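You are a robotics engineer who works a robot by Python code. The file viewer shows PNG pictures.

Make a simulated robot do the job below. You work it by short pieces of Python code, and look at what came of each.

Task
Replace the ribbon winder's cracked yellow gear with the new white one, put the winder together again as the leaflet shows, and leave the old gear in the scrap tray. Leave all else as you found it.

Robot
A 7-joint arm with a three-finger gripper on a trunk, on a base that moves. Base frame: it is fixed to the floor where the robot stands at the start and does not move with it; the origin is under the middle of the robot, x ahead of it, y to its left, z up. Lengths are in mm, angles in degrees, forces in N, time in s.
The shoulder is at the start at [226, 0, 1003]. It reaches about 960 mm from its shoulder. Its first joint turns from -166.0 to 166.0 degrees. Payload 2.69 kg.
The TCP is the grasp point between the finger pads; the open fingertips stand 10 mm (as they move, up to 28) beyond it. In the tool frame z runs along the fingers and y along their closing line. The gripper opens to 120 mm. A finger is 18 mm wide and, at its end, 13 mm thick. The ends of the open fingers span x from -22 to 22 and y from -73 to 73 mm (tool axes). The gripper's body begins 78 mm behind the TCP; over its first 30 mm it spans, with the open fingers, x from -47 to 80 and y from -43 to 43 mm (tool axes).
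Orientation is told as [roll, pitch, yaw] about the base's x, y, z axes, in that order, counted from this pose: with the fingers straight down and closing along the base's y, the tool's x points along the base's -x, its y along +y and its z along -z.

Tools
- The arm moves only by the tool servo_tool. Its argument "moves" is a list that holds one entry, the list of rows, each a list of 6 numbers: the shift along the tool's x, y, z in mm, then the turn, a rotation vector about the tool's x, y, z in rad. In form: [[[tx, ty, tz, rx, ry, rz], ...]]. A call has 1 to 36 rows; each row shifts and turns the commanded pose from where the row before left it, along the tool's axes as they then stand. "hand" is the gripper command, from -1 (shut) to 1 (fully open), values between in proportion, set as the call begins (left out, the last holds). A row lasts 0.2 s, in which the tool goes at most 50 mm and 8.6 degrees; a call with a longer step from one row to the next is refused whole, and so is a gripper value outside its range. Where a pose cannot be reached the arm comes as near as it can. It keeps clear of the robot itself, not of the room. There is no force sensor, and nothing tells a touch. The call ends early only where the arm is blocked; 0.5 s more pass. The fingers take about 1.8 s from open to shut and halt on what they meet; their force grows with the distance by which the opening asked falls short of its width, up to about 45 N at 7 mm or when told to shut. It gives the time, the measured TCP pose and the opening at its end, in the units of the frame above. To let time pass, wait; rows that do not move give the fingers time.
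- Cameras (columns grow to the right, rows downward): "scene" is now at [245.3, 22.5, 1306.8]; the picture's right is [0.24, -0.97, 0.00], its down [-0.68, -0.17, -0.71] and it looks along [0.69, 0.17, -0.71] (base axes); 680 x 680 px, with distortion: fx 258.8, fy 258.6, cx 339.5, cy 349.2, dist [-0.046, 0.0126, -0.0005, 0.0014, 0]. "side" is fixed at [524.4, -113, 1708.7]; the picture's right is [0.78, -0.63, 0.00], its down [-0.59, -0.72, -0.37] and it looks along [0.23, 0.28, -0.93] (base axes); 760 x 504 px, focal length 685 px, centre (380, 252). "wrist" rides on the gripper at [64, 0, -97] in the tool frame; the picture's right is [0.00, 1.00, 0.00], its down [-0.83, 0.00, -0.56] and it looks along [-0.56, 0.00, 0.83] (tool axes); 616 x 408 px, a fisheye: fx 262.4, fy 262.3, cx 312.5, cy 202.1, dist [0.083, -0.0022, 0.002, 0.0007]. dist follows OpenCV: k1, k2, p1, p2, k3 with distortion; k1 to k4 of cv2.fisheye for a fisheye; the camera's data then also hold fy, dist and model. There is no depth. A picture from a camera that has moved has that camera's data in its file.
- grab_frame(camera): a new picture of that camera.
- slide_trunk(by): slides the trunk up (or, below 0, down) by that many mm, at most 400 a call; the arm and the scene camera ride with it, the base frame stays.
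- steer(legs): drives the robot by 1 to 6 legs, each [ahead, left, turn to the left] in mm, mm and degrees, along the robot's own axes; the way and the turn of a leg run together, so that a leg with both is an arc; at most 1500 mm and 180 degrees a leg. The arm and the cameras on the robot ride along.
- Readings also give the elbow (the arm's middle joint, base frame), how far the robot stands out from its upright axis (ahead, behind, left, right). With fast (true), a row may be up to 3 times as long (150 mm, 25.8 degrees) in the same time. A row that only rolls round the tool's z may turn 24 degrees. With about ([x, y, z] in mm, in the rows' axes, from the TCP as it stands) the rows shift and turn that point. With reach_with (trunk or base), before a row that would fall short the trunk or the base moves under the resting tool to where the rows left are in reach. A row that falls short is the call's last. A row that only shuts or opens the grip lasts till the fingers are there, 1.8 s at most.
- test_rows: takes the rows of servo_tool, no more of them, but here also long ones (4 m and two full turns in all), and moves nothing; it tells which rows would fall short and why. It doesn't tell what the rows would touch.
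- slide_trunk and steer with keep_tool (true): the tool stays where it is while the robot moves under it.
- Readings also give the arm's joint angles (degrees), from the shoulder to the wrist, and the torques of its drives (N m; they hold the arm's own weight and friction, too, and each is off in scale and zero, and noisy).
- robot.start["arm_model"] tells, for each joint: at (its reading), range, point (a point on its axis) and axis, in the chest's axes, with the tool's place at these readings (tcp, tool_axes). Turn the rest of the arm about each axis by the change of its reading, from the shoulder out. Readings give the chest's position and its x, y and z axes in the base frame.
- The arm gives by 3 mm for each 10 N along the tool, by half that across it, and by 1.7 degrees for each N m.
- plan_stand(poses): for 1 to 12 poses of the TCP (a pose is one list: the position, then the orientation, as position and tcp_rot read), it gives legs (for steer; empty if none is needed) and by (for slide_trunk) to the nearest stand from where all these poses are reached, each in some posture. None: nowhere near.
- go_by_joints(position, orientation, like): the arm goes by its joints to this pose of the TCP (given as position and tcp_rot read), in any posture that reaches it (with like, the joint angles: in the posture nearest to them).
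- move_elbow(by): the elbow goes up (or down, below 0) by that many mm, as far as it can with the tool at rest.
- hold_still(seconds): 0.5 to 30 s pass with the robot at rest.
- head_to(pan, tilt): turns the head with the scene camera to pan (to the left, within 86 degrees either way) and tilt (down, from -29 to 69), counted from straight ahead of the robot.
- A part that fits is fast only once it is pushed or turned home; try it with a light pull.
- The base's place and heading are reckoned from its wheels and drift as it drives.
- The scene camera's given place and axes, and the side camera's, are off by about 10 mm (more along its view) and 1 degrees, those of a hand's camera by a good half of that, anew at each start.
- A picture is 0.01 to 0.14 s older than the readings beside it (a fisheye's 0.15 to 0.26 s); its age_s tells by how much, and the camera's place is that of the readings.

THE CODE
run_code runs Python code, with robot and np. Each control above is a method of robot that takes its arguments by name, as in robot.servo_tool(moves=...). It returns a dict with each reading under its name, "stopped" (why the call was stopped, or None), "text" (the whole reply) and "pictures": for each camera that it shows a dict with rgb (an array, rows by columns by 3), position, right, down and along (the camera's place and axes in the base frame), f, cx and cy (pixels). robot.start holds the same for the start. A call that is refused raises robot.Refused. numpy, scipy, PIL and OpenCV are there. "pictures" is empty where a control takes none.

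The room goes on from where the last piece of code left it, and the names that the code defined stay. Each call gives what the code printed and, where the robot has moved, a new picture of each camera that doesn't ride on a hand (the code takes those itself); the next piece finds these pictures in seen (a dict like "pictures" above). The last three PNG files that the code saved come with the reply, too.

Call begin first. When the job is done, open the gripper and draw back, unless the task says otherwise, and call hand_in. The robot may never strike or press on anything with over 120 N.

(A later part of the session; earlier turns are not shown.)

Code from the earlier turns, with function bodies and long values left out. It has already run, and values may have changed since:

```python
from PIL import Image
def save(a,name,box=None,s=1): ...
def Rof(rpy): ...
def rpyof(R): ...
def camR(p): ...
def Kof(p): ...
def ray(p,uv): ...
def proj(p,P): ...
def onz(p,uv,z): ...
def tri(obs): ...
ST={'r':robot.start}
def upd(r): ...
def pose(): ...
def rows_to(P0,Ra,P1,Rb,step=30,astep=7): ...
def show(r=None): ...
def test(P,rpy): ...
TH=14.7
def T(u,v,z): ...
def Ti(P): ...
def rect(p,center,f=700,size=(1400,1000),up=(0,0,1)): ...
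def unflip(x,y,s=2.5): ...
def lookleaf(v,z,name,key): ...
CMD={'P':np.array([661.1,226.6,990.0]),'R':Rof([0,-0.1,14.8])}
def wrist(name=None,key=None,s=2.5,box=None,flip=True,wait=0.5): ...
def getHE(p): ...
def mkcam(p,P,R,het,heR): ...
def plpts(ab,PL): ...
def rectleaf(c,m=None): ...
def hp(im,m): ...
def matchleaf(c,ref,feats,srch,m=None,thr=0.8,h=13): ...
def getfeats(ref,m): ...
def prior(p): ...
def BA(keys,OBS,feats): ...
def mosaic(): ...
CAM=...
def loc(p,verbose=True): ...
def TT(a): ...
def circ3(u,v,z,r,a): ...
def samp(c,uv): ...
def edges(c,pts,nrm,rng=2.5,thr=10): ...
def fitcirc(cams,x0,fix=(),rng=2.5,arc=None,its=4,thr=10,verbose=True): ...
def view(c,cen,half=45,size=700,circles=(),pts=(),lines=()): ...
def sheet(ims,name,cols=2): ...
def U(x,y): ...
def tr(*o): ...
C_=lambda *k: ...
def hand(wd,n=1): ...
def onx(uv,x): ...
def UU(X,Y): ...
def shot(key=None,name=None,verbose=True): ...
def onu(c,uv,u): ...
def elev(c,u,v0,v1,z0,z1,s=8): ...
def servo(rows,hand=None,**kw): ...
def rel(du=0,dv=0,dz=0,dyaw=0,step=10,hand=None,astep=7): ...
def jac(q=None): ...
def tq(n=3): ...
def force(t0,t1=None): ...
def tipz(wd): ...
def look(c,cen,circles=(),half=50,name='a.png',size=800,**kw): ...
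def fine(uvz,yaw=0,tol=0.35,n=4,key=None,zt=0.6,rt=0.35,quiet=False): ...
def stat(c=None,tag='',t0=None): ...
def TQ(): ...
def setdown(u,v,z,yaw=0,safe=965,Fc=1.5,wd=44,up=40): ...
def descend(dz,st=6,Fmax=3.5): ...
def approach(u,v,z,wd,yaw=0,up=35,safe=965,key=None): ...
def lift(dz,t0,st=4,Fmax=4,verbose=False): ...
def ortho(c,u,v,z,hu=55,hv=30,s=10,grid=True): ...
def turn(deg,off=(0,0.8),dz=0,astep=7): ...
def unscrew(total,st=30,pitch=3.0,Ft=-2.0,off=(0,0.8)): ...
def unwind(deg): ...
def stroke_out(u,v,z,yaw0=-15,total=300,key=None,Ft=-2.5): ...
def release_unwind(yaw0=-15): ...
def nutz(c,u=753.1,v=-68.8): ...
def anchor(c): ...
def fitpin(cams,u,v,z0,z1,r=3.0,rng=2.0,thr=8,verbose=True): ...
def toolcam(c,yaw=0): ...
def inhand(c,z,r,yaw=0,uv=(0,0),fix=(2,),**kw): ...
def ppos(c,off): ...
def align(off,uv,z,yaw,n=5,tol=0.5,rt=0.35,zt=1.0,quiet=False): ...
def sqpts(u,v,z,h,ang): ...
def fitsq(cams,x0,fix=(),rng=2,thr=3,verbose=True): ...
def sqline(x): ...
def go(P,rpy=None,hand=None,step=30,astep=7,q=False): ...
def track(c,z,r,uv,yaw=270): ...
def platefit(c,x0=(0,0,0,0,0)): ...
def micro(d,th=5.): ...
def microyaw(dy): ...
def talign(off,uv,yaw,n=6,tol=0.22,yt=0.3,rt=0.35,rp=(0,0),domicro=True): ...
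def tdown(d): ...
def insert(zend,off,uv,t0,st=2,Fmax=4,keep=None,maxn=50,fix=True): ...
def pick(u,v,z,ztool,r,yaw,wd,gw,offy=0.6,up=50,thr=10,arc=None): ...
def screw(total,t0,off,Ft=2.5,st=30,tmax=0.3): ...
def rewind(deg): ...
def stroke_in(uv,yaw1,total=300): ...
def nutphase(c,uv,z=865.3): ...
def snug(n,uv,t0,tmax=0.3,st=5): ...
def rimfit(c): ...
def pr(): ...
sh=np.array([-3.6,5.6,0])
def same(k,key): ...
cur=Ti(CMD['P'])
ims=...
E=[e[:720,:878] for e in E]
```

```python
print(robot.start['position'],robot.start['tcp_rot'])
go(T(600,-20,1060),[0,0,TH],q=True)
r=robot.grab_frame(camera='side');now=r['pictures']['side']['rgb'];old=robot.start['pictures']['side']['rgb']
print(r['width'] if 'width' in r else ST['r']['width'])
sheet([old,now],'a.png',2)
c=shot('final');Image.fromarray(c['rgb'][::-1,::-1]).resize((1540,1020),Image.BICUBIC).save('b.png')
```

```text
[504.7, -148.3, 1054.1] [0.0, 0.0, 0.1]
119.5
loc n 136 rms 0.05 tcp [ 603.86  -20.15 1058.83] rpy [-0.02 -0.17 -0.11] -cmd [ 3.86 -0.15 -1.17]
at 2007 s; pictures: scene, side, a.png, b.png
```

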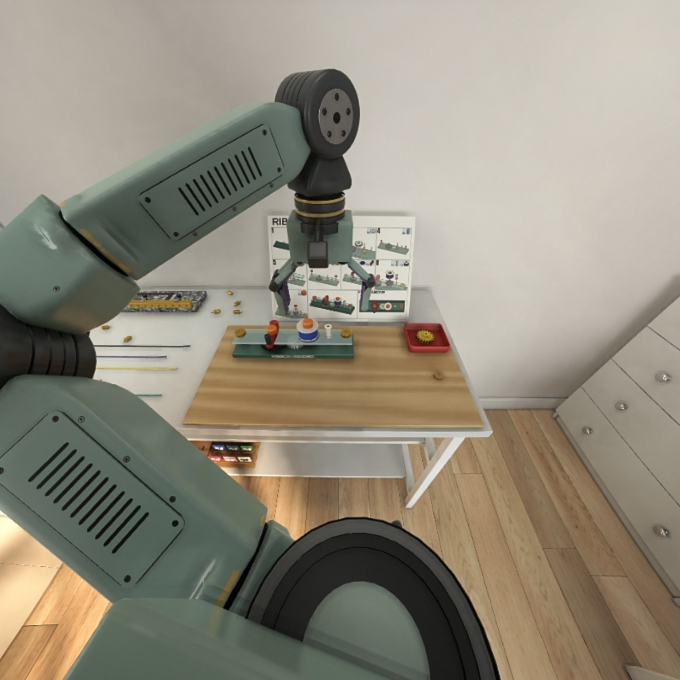

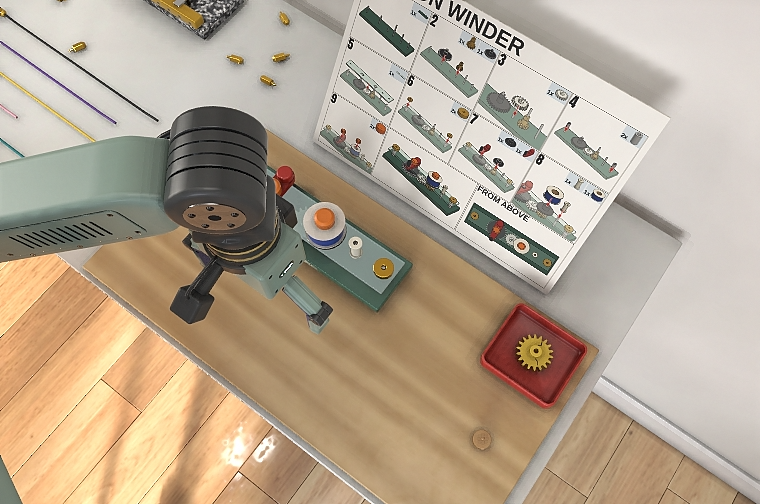

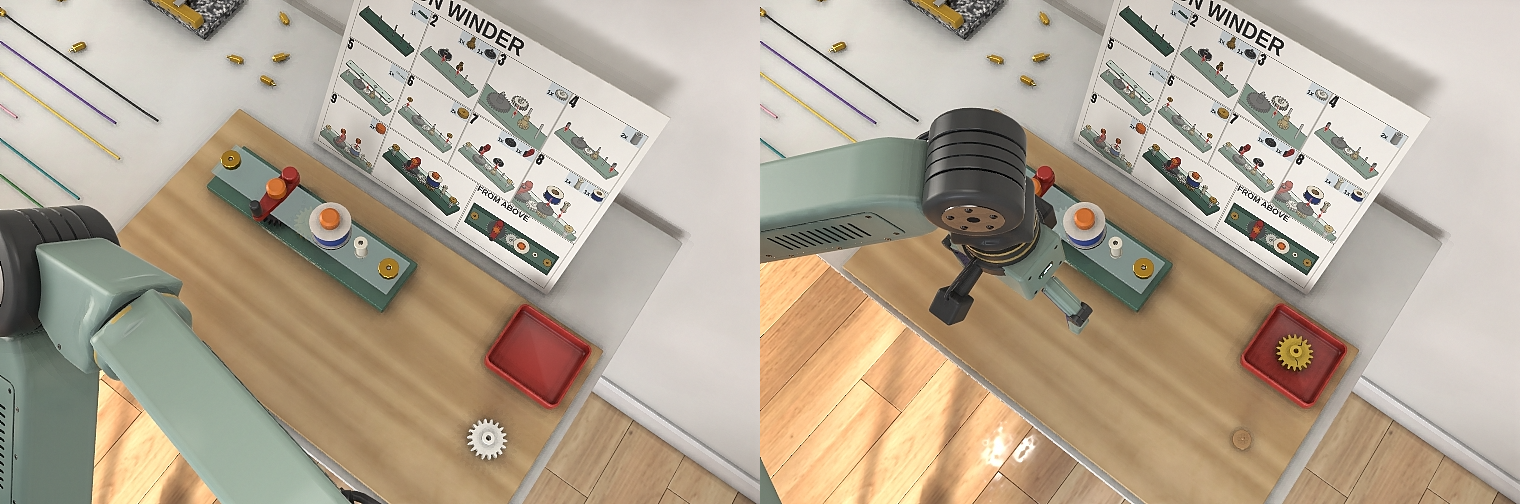

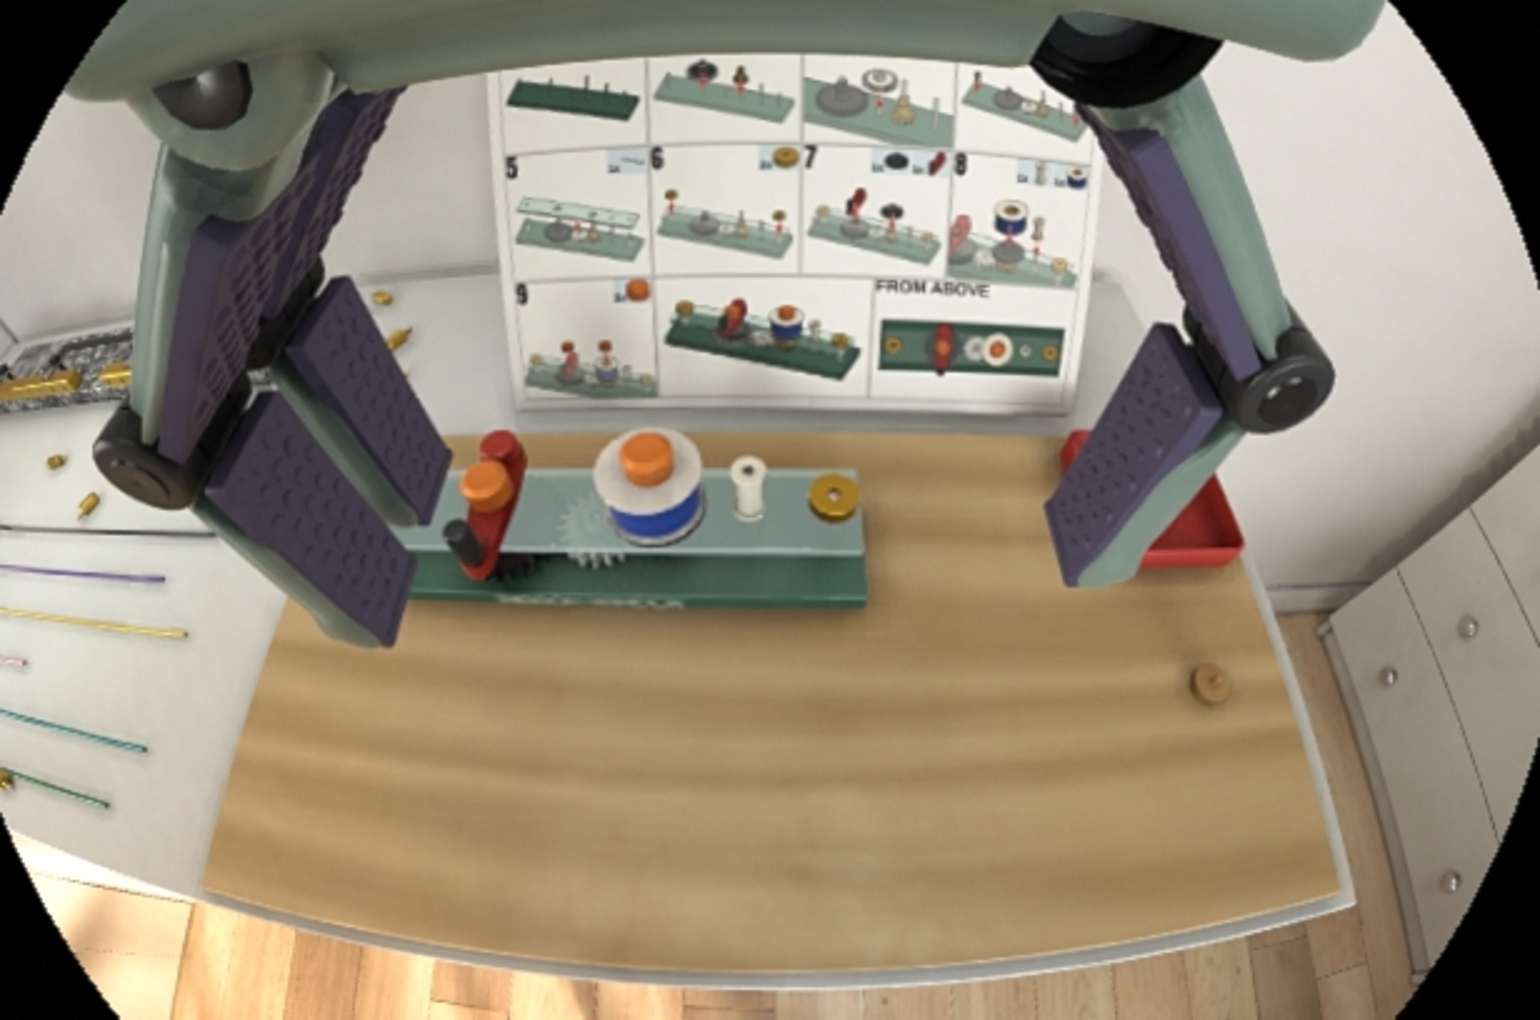

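Request:
hand_in()

```text
Handed in.
```

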